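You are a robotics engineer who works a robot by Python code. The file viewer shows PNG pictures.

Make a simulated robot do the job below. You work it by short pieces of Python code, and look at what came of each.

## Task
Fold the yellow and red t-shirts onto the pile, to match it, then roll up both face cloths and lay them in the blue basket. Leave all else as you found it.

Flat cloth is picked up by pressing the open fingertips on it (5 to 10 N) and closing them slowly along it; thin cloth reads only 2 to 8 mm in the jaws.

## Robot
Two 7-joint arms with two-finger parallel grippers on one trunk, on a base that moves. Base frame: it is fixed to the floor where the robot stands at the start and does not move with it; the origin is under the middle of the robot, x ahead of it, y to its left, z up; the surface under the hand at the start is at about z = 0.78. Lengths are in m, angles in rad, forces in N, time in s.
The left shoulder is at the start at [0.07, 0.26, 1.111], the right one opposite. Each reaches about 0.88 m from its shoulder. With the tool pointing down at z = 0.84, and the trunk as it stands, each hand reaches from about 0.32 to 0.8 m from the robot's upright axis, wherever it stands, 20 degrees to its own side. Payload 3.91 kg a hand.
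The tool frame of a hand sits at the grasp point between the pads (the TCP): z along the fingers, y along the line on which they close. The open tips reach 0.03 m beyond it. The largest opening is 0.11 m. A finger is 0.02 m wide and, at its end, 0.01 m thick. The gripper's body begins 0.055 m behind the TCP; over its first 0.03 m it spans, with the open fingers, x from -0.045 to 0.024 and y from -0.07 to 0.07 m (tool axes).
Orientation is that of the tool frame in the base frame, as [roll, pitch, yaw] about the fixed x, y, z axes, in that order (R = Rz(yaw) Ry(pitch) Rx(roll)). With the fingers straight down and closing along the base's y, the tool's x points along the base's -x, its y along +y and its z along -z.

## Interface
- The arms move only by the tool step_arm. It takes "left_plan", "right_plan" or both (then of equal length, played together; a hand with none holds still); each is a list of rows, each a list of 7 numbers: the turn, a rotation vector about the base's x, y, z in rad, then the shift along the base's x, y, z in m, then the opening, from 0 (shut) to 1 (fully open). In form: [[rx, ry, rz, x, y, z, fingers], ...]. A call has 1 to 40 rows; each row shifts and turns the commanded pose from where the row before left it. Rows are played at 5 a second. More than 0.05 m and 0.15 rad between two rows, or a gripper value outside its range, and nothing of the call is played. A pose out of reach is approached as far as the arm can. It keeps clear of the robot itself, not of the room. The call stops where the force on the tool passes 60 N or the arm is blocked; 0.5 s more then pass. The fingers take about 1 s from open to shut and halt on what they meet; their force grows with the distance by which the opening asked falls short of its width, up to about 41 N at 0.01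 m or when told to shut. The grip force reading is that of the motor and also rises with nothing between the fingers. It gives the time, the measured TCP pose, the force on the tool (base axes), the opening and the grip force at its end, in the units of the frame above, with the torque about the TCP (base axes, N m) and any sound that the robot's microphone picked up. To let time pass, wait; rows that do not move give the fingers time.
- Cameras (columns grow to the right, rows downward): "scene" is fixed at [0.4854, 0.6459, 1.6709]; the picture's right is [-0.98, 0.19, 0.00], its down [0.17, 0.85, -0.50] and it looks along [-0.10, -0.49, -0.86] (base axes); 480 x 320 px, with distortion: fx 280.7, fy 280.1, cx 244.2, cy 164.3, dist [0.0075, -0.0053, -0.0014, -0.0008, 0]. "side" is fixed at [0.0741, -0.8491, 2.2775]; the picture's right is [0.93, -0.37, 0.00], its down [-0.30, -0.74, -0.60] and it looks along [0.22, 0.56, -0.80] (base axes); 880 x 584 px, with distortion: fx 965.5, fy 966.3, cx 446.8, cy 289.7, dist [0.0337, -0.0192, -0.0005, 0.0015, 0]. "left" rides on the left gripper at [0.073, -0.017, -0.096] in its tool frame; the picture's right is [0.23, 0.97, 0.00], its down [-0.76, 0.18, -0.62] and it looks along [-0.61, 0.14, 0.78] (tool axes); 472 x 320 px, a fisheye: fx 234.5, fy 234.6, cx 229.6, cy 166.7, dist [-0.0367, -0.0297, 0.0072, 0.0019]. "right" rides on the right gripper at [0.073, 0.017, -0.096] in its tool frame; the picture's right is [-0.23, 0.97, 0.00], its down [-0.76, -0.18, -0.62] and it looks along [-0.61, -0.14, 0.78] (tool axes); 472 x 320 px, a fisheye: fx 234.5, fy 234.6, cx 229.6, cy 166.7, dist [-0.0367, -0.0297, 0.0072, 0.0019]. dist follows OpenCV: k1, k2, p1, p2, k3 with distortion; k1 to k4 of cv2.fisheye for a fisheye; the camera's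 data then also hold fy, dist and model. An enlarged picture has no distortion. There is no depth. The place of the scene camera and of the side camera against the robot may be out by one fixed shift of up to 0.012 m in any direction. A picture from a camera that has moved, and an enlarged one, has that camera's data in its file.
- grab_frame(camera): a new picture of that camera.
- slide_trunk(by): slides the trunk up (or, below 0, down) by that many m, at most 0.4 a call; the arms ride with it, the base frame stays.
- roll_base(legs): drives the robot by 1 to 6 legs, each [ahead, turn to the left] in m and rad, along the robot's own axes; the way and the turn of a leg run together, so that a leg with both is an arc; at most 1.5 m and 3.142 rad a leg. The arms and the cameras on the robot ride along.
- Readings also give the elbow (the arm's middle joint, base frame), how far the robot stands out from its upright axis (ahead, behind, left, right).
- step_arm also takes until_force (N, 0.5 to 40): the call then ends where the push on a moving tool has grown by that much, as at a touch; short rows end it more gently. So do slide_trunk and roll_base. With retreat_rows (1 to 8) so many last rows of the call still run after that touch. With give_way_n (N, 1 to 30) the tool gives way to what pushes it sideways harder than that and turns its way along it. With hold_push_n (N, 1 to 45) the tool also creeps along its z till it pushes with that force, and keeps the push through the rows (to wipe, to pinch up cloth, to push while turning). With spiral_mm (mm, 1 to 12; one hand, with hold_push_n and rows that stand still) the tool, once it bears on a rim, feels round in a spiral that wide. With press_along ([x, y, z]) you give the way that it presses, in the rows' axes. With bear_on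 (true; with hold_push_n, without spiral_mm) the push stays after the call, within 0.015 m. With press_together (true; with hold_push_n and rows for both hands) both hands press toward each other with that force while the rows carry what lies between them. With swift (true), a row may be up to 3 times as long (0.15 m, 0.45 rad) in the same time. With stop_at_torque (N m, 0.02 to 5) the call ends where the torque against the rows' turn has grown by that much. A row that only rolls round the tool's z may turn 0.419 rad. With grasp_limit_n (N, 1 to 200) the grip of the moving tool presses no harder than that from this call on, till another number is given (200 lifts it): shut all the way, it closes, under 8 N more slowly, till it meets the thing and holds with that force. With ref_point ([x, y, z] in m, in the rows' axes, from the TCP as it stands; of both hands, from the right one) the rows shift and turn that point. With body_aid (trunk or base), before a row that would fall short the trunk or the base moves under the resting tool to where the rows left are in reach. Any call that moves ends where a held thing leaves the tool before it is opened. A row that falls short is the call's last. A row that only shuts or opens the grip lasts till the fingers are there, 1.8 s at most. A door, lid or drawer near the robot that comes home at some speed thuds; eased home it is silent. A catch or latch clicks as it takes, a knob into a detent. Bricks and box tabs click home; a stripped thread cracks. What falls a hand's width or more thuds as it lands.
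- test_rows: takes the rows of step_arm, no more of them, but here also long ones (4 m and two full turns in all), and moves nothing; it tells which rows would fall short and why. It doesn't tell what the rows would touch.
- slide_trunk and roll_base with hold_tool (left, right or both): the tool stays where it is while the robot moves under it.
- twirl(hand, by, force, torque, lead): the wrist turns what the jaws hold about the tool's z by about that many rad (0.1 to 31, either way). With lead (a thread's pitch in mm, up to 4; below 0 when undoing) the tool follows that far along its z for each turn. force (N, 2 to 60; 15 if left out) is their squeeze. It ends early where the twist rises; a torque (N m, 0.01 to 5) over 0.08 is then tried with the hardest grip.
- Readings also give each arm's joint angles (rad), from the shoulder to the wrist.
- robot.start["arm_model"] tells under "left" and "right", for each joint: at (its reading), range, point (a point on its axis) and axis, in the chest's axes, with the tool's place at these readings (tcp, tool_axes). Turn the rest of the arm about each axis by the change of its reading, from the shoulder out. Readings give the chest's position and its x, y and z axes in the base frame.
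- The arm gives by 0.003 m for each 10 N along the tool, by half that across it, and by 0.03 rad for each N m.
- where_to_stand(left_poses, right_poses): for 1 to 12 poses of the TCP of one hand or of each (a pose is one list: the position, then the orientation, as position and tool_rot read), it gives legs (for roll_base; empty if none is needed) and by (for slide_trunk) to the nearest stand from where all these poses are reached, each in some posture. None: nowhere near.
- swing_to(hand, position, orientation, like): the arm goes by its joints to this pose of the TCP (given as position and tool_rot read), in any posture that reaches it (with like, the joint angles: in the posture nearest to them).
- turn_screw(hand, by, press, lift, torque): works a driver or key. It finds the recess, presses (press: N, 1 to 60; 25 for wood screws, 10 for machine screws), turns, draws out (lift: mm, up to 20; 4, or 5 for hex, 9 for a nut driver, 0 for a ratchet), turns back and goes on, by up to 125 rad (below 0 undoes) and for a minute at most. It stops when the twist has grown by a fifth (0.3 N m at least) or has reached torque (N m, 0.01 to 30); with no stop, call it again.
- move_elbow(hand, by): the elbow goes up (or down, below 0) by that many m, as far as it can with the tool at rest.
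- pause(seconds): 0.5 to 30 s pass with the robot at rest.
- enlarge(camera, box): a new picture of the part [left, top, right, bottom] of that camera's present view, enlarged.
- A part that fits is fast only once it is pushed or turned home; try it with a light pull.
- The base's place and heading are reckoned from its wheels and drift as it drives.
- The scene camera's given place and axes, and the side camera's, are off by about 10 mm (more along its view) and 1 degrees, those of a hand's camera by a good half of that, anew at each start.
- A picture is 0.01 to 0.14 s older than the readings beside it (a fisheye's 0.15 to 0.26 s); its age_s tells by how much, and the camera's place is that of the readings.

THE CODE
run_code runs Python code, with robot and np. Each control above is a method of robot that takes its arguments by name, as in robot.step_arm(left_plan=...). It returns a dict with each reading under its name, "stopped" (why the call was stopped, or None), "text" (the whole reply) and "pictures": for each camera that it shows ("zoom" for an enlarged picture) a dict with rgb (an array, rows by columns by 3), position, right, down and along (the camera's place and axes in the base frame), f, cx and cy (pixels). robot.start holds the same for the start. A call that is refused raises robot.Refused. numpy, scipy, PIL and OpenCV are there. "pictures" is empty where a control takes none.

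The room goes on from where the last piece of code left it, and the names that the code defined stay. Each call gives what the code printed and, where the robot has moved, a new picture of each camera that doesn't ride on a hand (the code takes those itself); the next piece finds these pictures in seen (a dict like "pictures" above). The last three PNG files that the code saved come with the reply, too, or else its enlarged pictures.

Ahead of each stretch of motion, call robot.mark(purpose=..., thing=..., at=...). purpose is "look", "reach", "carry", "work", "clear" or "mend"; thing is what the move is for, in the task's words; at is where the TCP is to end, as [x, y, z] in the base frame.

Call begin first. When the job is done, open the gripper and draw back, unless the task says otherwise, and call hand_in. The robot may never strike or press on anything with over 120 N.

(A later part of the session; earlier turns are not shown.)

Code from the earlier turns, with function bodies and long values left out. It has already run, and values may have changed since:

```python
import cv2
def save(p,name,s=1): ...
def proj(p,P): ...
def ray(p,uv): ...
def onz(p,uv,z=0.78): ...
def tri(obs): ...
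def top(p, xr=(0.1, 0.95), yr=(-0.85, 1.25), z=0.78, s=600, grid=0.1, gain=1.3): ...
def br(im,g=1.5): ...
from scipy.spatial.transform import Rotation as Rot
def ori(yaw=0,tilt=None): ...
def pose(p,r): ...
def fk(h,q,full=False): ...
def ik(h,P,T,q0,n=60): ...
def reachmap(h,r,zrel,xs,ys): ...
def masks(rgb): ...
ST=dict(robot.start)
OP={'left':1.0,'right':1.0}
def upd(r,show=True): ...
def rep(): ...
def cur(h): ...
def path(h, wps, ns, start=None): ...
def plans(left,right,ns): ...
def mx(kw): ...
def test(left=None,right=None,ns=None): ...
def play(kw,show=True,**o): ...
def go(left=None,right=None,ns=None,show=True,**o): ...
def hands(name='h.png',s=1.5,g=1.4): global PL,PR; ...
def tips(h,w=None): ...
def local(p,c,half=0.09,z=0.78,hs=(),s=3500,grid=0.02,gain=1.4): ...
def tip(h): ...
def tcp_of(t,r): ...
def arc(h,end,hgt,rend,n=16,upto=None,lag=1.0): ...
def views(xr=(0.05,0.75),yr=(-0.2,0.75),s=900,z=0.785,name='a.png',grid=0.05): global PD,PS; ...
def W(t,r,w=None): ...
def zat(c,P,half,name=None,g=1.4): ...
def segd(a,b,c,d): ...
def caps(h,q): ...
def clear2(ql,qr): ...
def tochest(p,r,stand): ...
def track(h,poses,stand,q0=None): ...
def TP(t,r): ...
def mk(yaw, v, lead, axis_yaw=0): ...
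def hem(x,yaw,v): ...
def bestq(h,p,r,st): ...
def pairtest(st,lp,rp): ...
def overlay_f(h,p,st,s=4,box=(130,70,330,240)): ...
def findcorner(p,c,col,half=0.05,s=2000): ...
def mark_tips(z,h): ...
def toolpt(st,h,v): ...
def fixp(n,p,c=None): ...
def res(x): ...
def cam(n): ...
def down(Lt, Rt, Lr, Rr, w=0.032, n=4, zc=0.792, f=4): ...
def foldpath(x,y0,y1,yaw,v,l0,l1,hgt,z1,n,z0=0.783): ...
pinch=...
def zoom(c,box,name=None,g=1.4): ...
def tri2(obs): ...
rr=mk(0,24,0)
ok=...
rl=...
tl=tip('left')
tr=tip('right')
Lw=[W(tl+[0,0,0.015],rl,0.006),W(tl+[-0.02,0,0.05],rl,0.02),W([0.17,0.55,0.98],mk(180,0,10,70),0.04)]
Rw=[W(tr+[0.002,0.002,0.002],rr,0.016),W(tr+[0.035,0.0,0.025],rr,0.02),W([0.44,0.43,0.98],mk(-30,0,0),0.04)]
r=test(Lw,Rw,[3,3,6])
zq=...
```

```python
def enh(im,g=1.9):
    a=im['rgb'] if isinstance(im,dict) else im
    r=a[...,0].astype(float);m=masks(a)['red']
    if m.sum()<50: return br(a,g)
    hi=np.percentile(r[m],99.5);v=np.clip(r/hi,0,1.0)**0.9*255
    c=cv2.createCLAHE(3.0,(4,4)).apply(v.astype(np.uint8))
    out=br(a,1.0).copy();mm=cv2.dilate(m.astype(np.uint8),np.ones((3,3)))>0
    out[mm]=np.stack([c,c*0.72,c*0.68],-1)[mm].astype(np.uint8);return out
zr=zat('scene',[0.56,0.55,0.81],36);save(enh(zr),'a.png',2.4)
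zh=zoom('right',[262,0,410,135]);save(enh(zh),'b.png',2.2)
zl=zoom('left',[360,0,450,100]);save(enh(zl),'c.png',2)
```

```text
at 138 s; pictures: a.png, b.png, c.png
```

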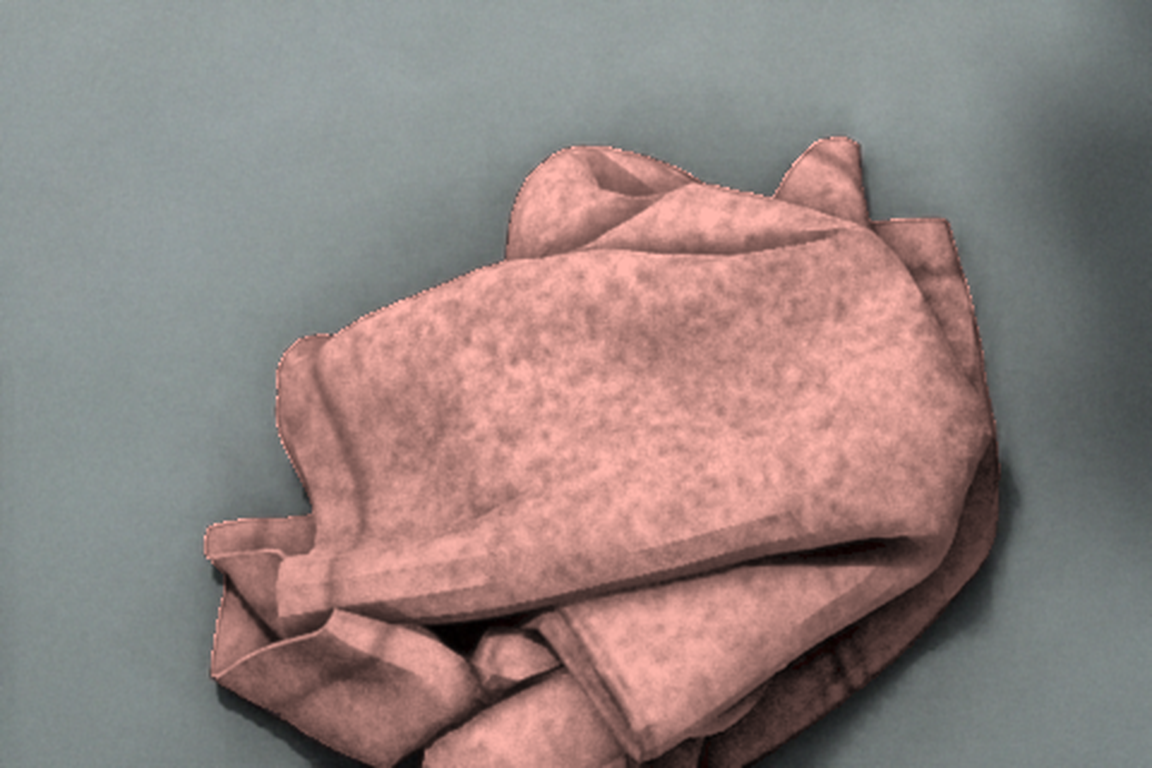

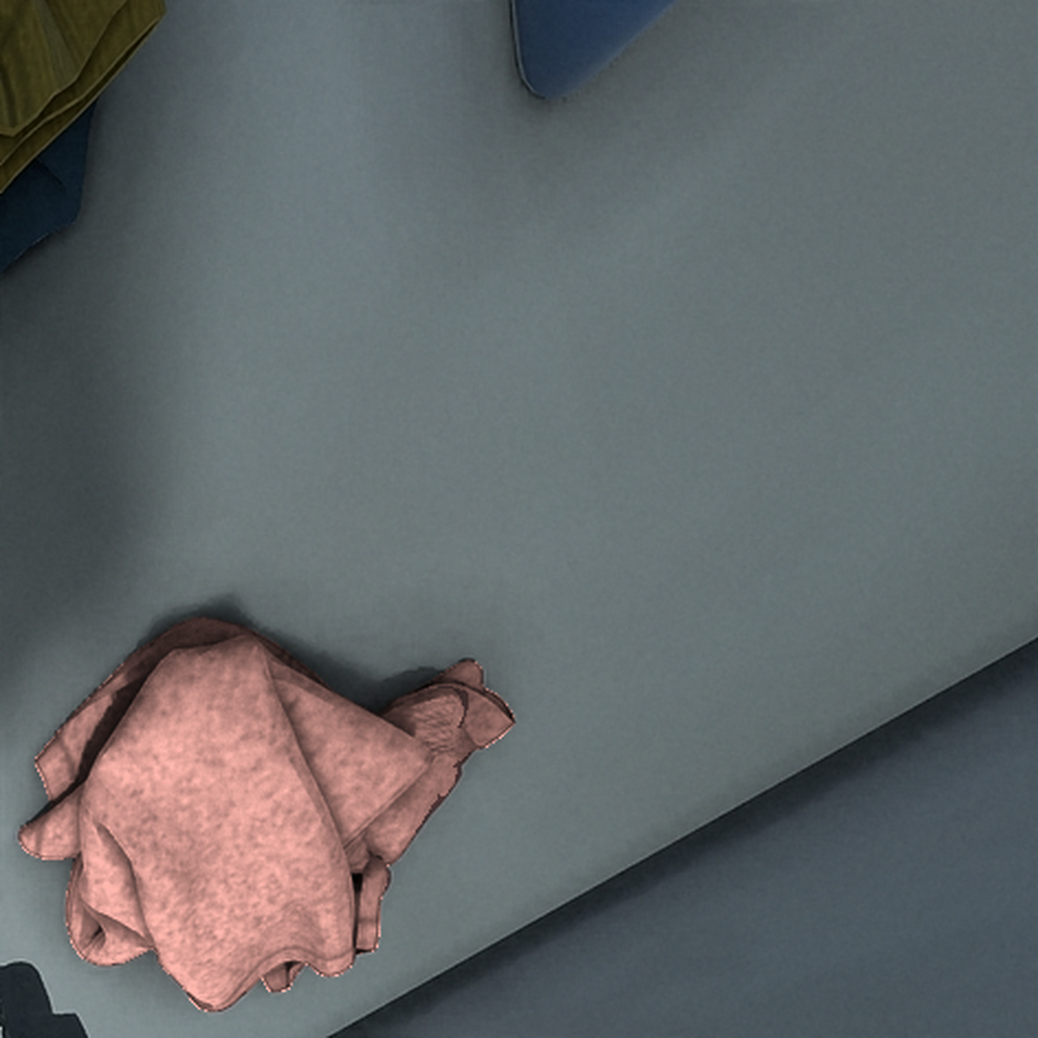

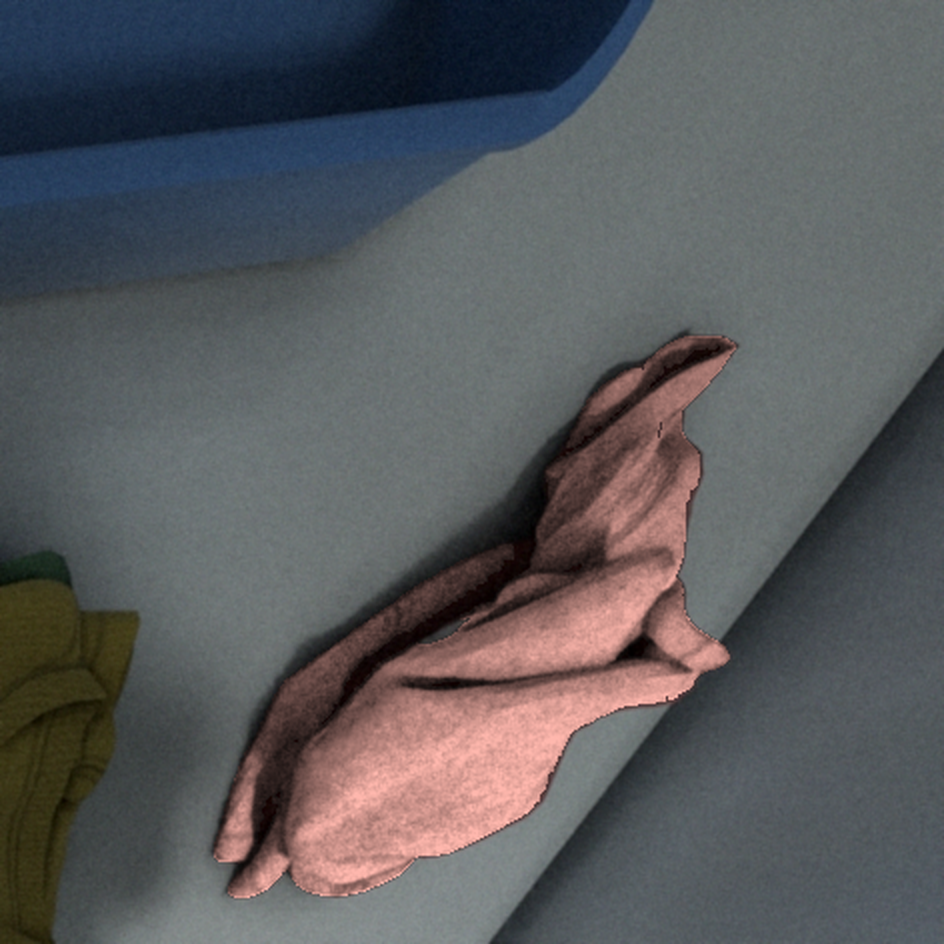

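```python
za=zoom('scene',[170,270,245,320]);save(enh(za),'a.png',2.4)
zb=zoom('side',[375,100,465,160]);save(enh(zb),'b.png',1.4)
zc=zoom('right',[305,40,395,130]);save(enh(zc),'c.png',2.2)
```

```text
at 138 s; pictures: a.png, b.png, c.png
```

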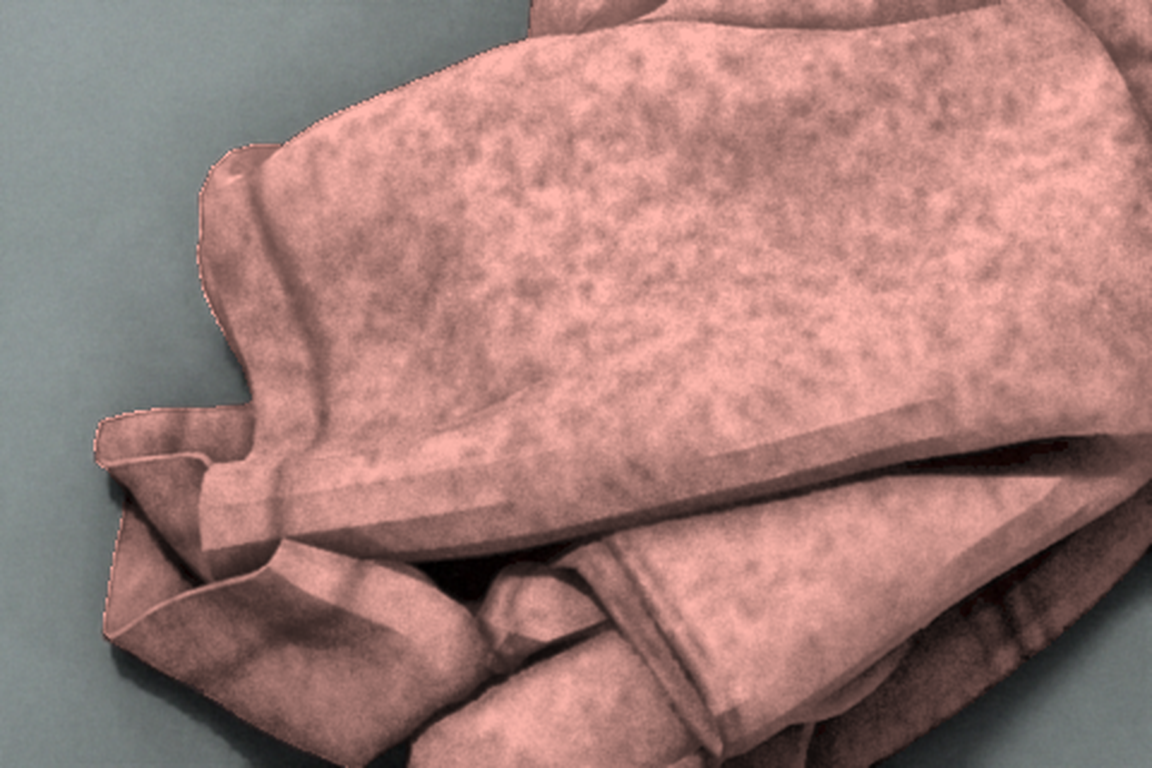

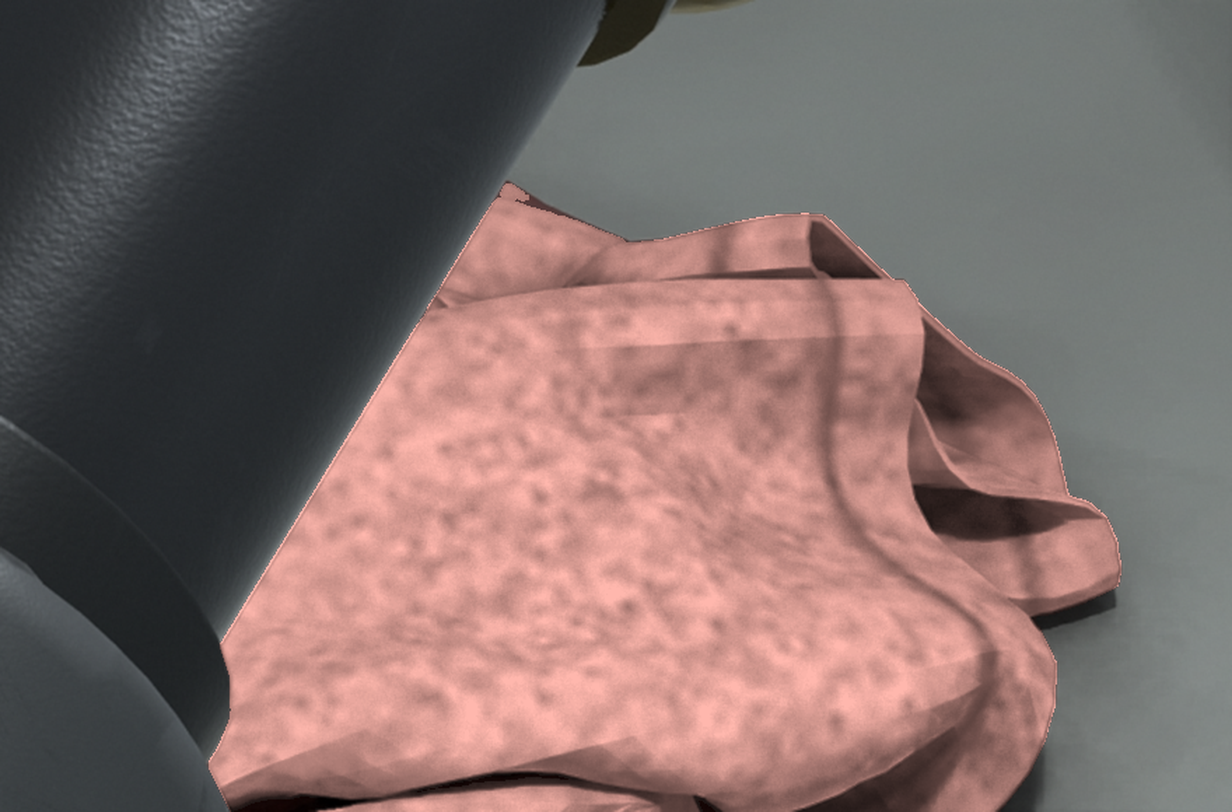

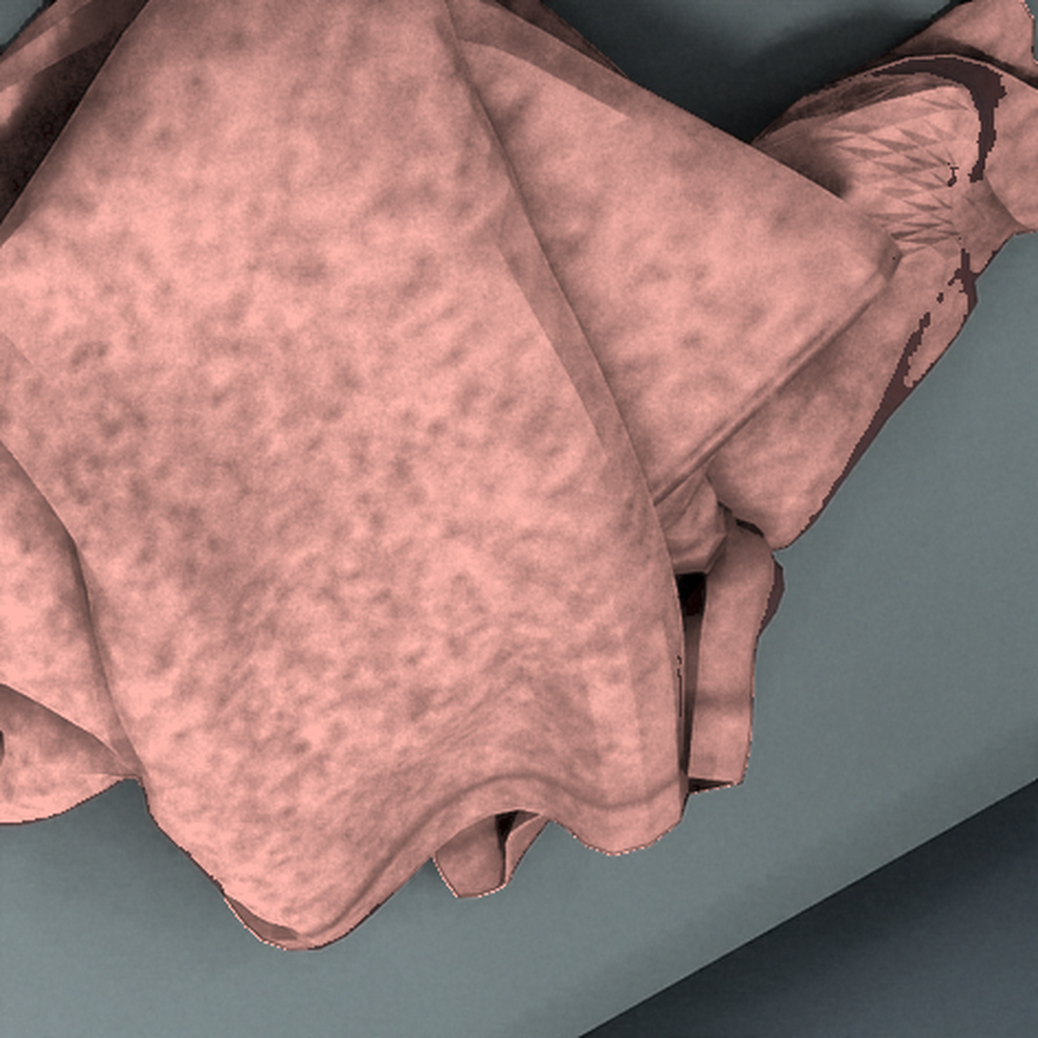

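```python
za=zoom('scene',[205,255,265,295]);save(enh(za),'a.png',2)
zb=zoom('right',[262,8,332,78]);save(enh(zb),'b.png',2)
zc=zoom('right',[360,15,415,70]);save(br(zc,2.6),'c.png',2)
```

```text
at 138 s; pictures: a.png, b.png, c.png
```

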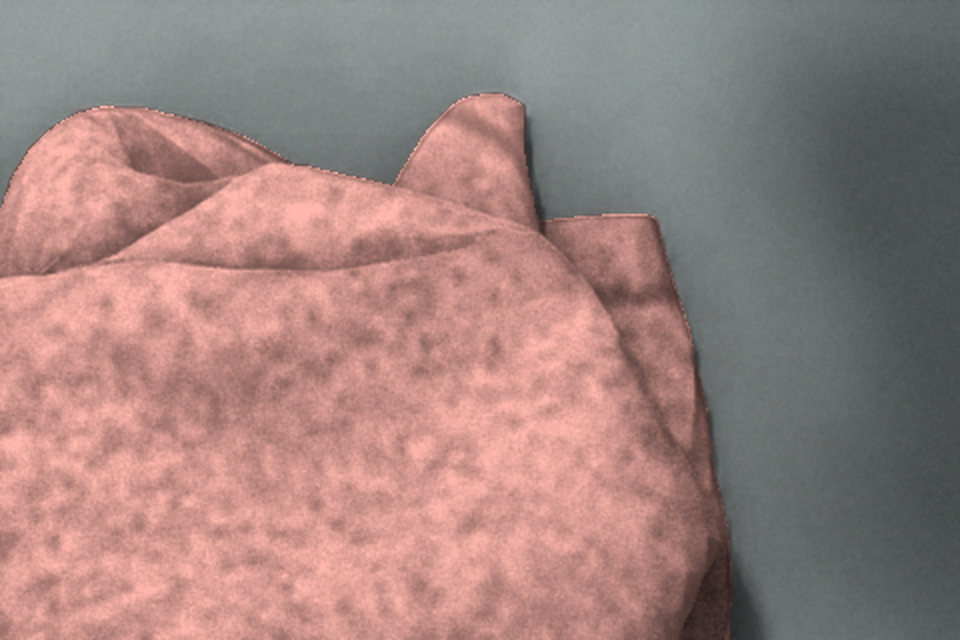

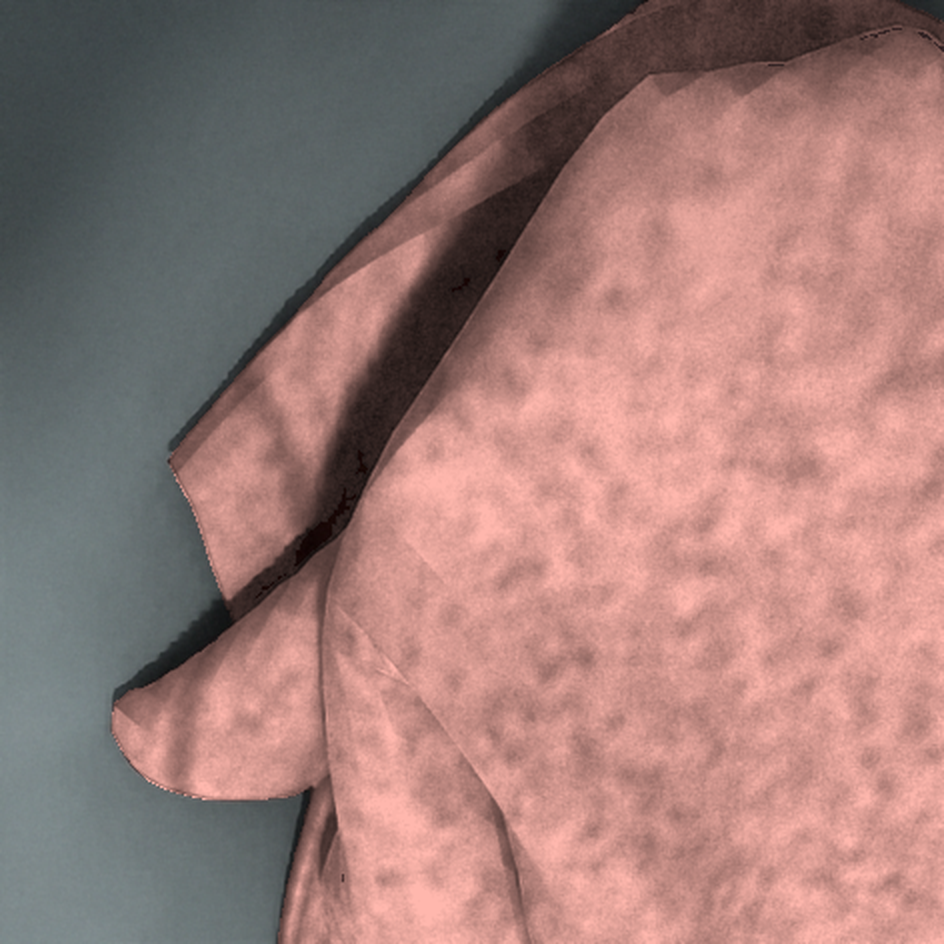

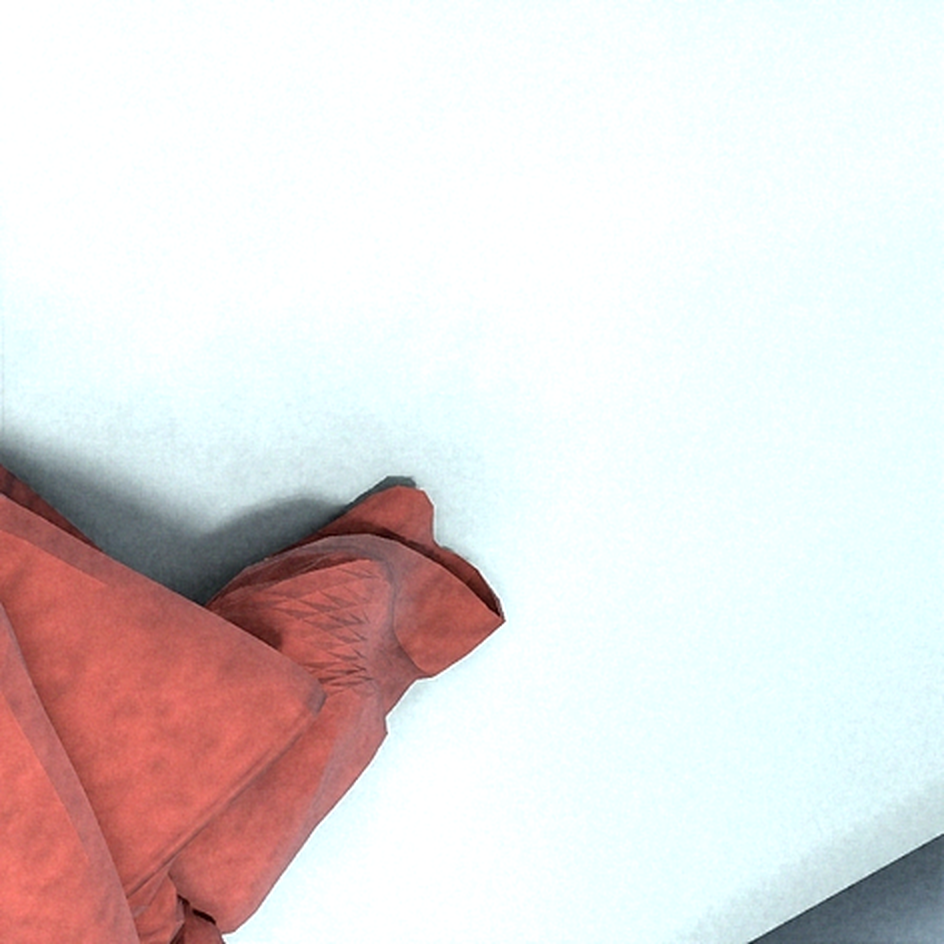

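```python
print(tri2([(za,(655/2,215/2)),(zb,(170/2,460/2))]),tri2([(za,(522/2,103/2)),(zb,(113/2,712/2))]),tri2([(za,(680/2,297/2)),(zb,(247/2,380/2))]))
print(onz(za,[[655/2,215/2],[545/2,222/2],[700/2,380/2]],0.795))
save(np.hstack([local(za,(0.48,0.49),half=0.06,s=5000,z=0.795,gain=2),local(zb,(0.48,0.49),half=0.06,s=5000,z=0.795,gain=2)]),'a.png')
```

```text
(array([0.4488, 0.4985, 0.7936]), np.float64(0.0019)) (array([0.4701, 0.4728, 0.7891]), np.float64(0.0015)) (array([0.4478, 0.5128, 0.7931]), np.float64(0.0008))
[[0.45024271 0.4974939  0.795     ]
 [0.47066432 0.49472653 0.795     ]
 [0.44781297 0.52740354 0.795     ]]
at 138 s; pictures: a.png
```

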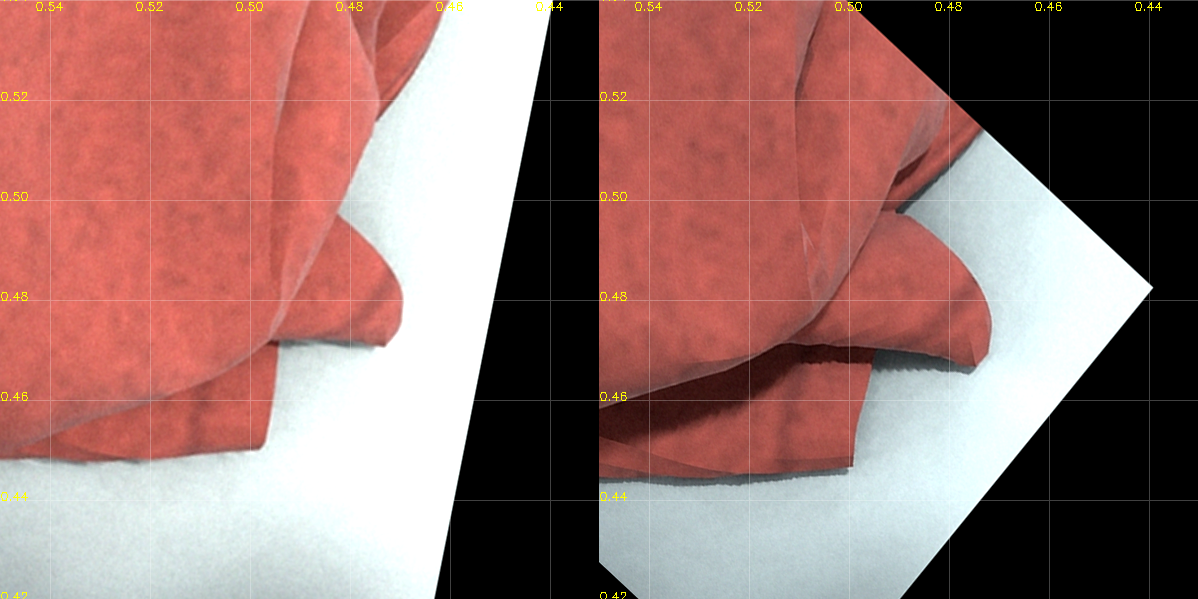

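```python
rr=Rot.from_rotvec([15,0,0],degrees=True)*ori(-90,[0,-8,0])
robot.mark(purpose='reach',thing='red t-shirt',at=list(map(float,tcp_of([0.449,0.507,0.785],rr))))
Rw=[W([0.440,0.49,0.86],rr,0.024),W([0.446,0.503,0.812],rr,0.022)]
r=test(None,Rw+[W([0.449,0.507,0.78],rr,0.022)],[8,3,2])
if 'every row' in r['text']:
    go(None,Rw,[8,3]);hands()
    save(local(PR,(0.46,0.50),half=0.06,s=6000,z=0.792,gain=2,hs=['right']),'a.png')
```

```text
{'right_plan': (np.float64(0.0169), np.float64(0.138), 13)}
every row is in reach
t 141.7 stopped None
  left [0.1641 0.551  1.0105] rv [   6.6   -9.2 -109.7] F [-0.3, 0.3, 0.2] w 0.04 gf 0.0 q [ 1.74  0.26 -1.9   1.72 -1.1   0.11  0.1 ] el [-0.1, 0.614, 1.338]
  right [0.4414 0.4958 0.8414] rv [ 18.    5.6 -90.5] F [0.6, -0.4, -0.5] w 0.0232 gf 0.1 q [ 1.44  0.34 -2.07  1.34 -0.84 -0.24 -1.1 ] el [0.484, 0.245, 1.222]
["right joints allow a turn about the tool's z of: [6.283, -2.094]"]
at 142 s; pictures: scene, side, h.png, a.png
```

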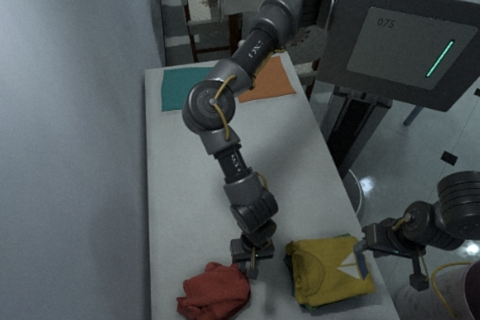

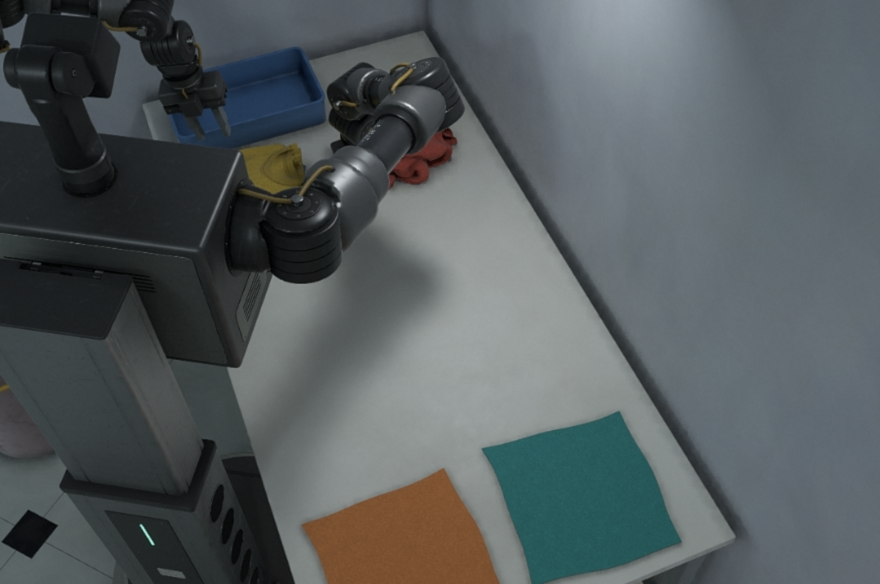

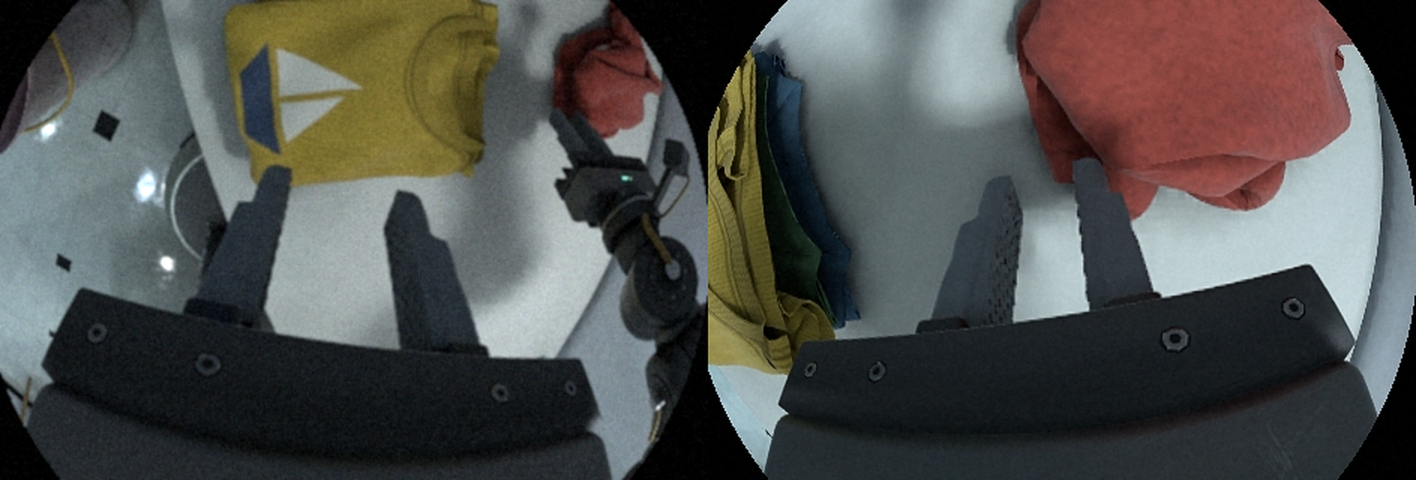

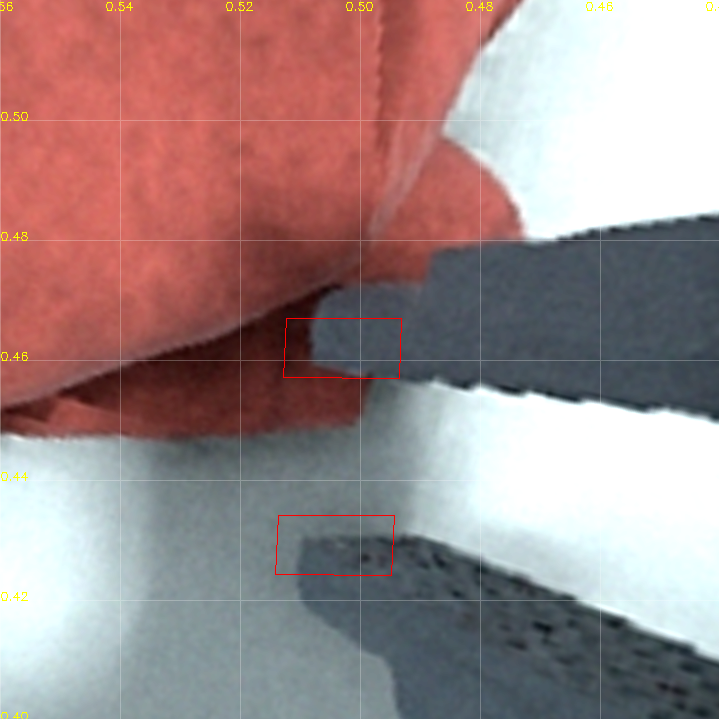

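```python
go(None,[W([0.452,0.509,0.794],rr,0.022),W([0.452,0.509,0.778],rr,0.022)],[3,4],until_force=3.5,show=False);print(tip('right'))
pinch({'right':[1,0,0]},n=6,push=6,pre=2,post=2,keep=0.6)
if ST['right_grip_width']>0.001:
    robot.mark(purpose='work',thing='red t-shirt',at=[0.38,0.36,0.9])
    go(None,[W([0.44,0.48,0.81],rr),W([0.385,0.37,0.88],rr)],[2,5]);hands()
    zr=zat('scene',[0.5,0.48,0.81],60);save(br(zr,1.9),'b.png',2)
```

```text
STOP: stopped in row 7 (right hand): the force on the tool changed by as much as was asked; the commanded pose now lies on the row's line, as far along as the tool got
[0.45288474 0.50964102 0.7855052 ]
t 146.9 stopped None
  left [0.1634 0.5505 1.0109] rv [   6.7   -9.3 -109.7] F [-0.2, 0.1, 0.2] w 0.04 gf 0.0 q [ 1.74  0.26 -1.9   1.72 -1.1   0.11  0.1 ] el [-0.1, 0.614, 1.338]
  right [0.4525 0.502  0.813 ] rv [ 18.1   5.7 -90.1] F [-0.4, -0.2, 6.5] w 0.0022 gf 41.0 q [ 1.38  0.31 -2.08  1.21 -0.78 -0.21 -1.18] el [0.474, 0.249, 1.2]
["right joints allow a turn about the tool's z of: [6.283, -2.094]"]
t 148.8 stopped None
  left [0.164  0.5507 1.0106] rv [   6.6   -9.2 -109.7] F [-0.2, 0.1, -0.1] w 0.04 gf 0.1 q [ 1.74  0.26 -1.9   1.72 -1.1   0.11  0.1 ] el [-0.1, 0.614, 1.338]
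  right [0.3815 0.362  0.9055] rv [ 17.9   5.3 -90.7] F [1.1, -0.7, -1.0] w 0.002 gf 40.4 q [ 1.56  0.53 -2.06  2.05 -1.08 -0.52 -0.64] el [0.53, 0.193, 1.267]
["right joints allow a turn about the tool's z of: [3.665, -2.443]"]
at 150 s; pictures: scene, side, h.png, b.png
```

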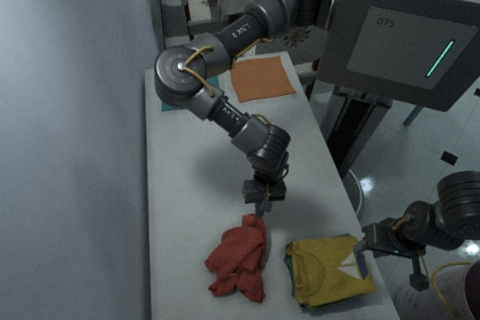

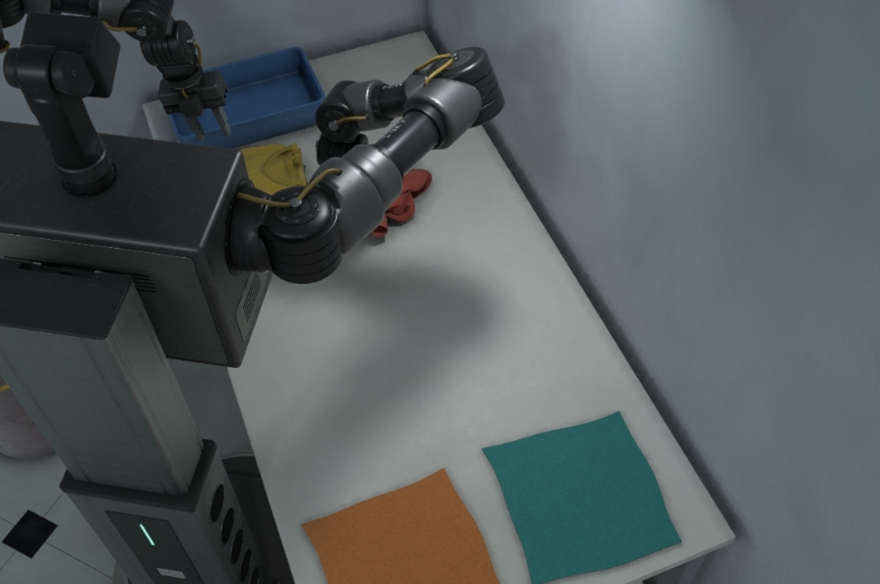

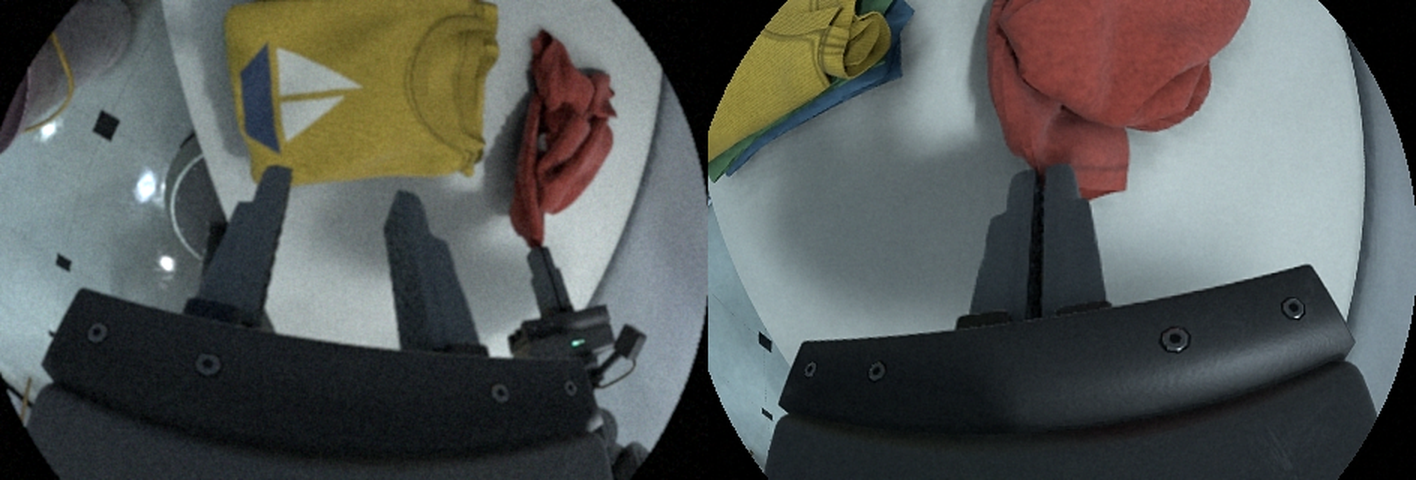

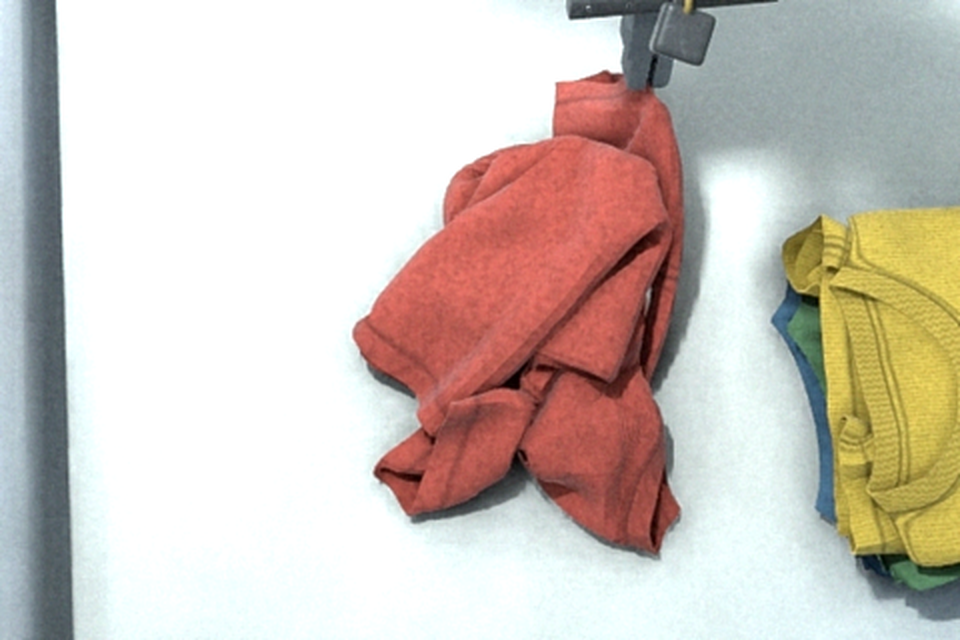

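```python
def lean(yaw,az,ang):
    # wrist leans by ang toward azimuth az (deg)
    a=np.radians(az);return Rot.from_rotvec(np.array([-np.sin(a),np.cos(a),0])*ang,degrees=True)*ori(yaw)
for az,an in((-100,55),(-80,55),(-120,50),(-90,35)):
    Rw=[W([0.42,0.37,1.05],lean(-90,az,an*0.55)),W([0.43,0.33,1.22],lean(-90,az,an*0.85)),W([0.43,0.28,1.36],lean(-90,az,an))]
    r=test(None,Rw,[5,5,5])
    if 'every row' in r['text']: break
else: Rw=None
if Rw:
    robot.mark(purpose='work',thing='red t-shirt',at=list(map(float,Rw[-1][0])))
    go(None,Rw,[5,5,5]);hands()
    zr=zat('scene',[0.43,0.3,1.08],110);save(br(zr,1.9),'b.png',2)
    zd=zat('side',[0.43,0.3,1.08],150);save(br(zd,1.6),'c.png')
```

```text
{'right_plan': (np.float64(0.0359), np.float64(0.058), 15)}
right hand would fall short: row 10 (row 10: joint 3, 4 at its end (1 is at the shoulder); short by 0.011 m and 0.017 rad; another posture of the arm reaches the last pose; with body_aid the robot looks for a place from which the rows are in reach)
{'right_plan': (np.float64(0.0362), np.float64(0.07), 15)}
every row is in reach
t 154.4 stopped None
  left [0.1643 0.5509 1.0105] rv [   6.6   -9.2 -109.7] F [-0.3, 0.2, 0.4] w 0.04 gf 0.1 q [ 1.74  0.26 -1.9   1.72 -1.1   0.11  0.1 ] el [-0.1, 0.614, 1.338]
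  right [0.4341 0.2555 1.3771] rv [ 34.9  49.8 -82.3] F [0.2, -0.8, -1.0] w 0.002 gf 41.0 q [ 2.43  1.32 -1.44  2.31 -1.17  0.41 -0.75] el [0.556, -0.132, 1.38]
["right joints allow a turn about the tool's z of: [3.665, -2.269]"]
at 156 s; pictures: scene, side, h.png, b.png, c.png
```

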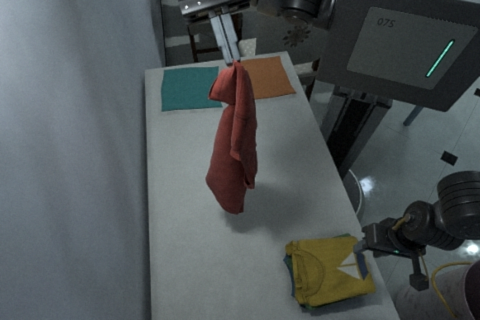

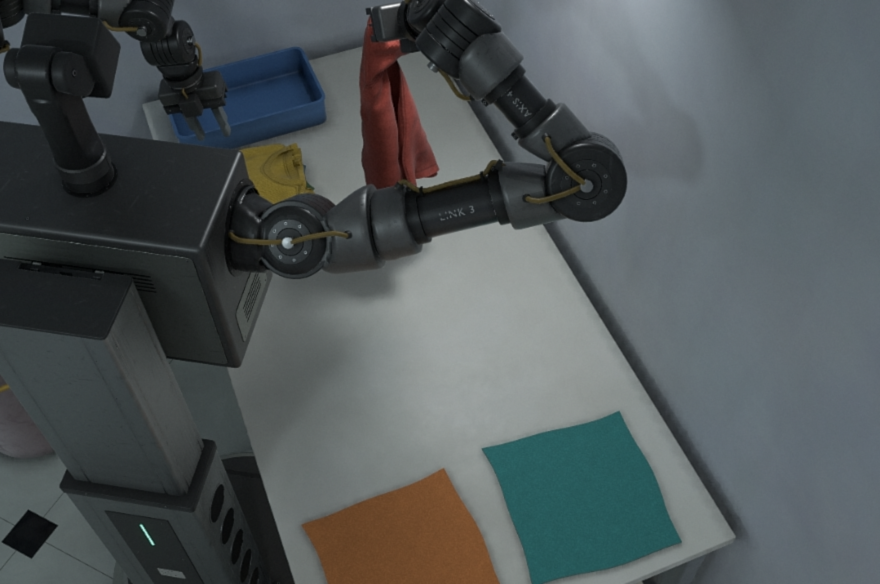

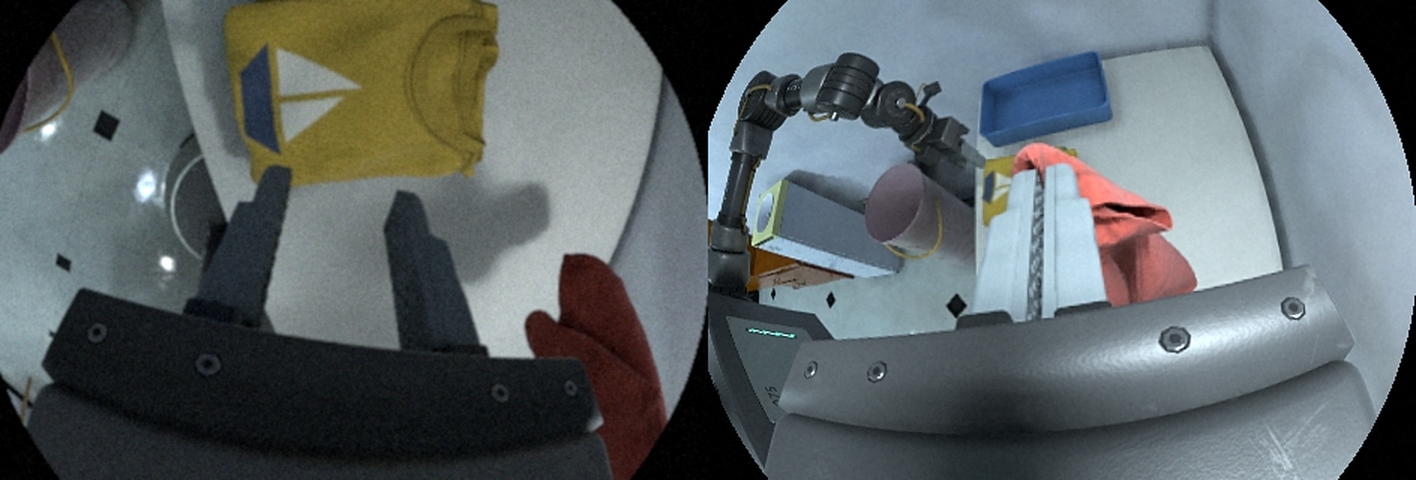

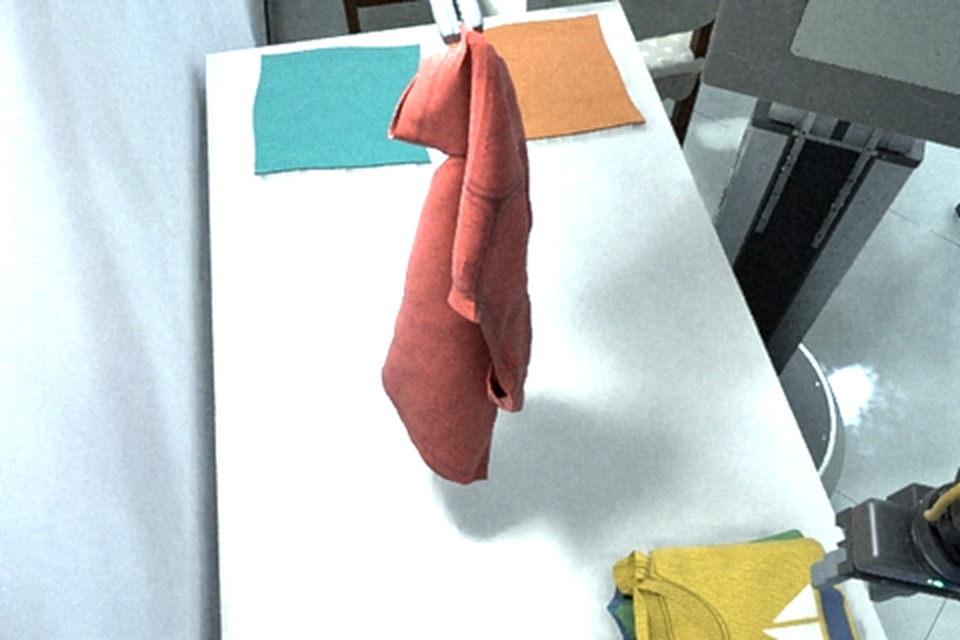

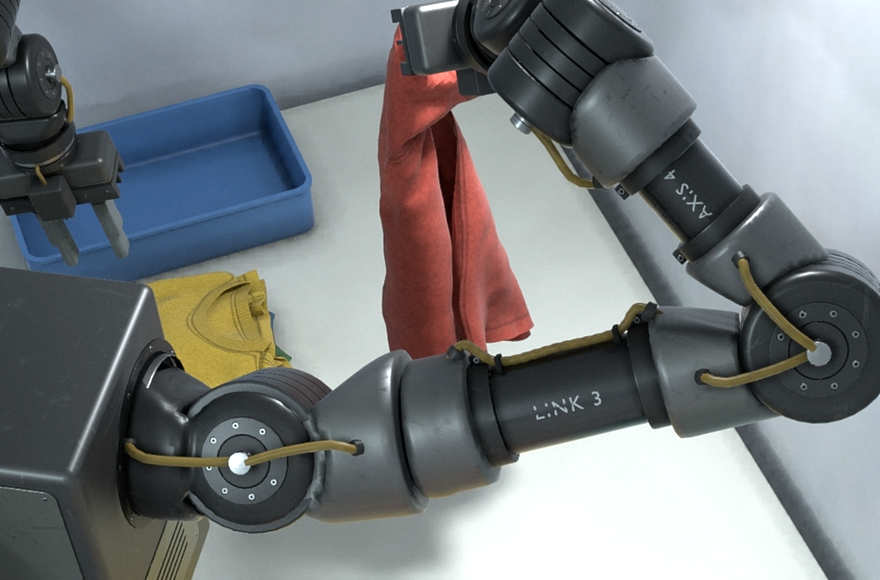

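```python
za=zoom('scene',[195,105,285,165]);save(enh(za),'a.png',2)
zb=zoom('scene',[190,155,280,215]);save(enh(zb),'b.png',2)
zc=zoom('left',[335,160,455,300]);save(enh(zc),'c.png',2)
```

```text
at 157 s; pictures: a.png, b.png, c.png
```

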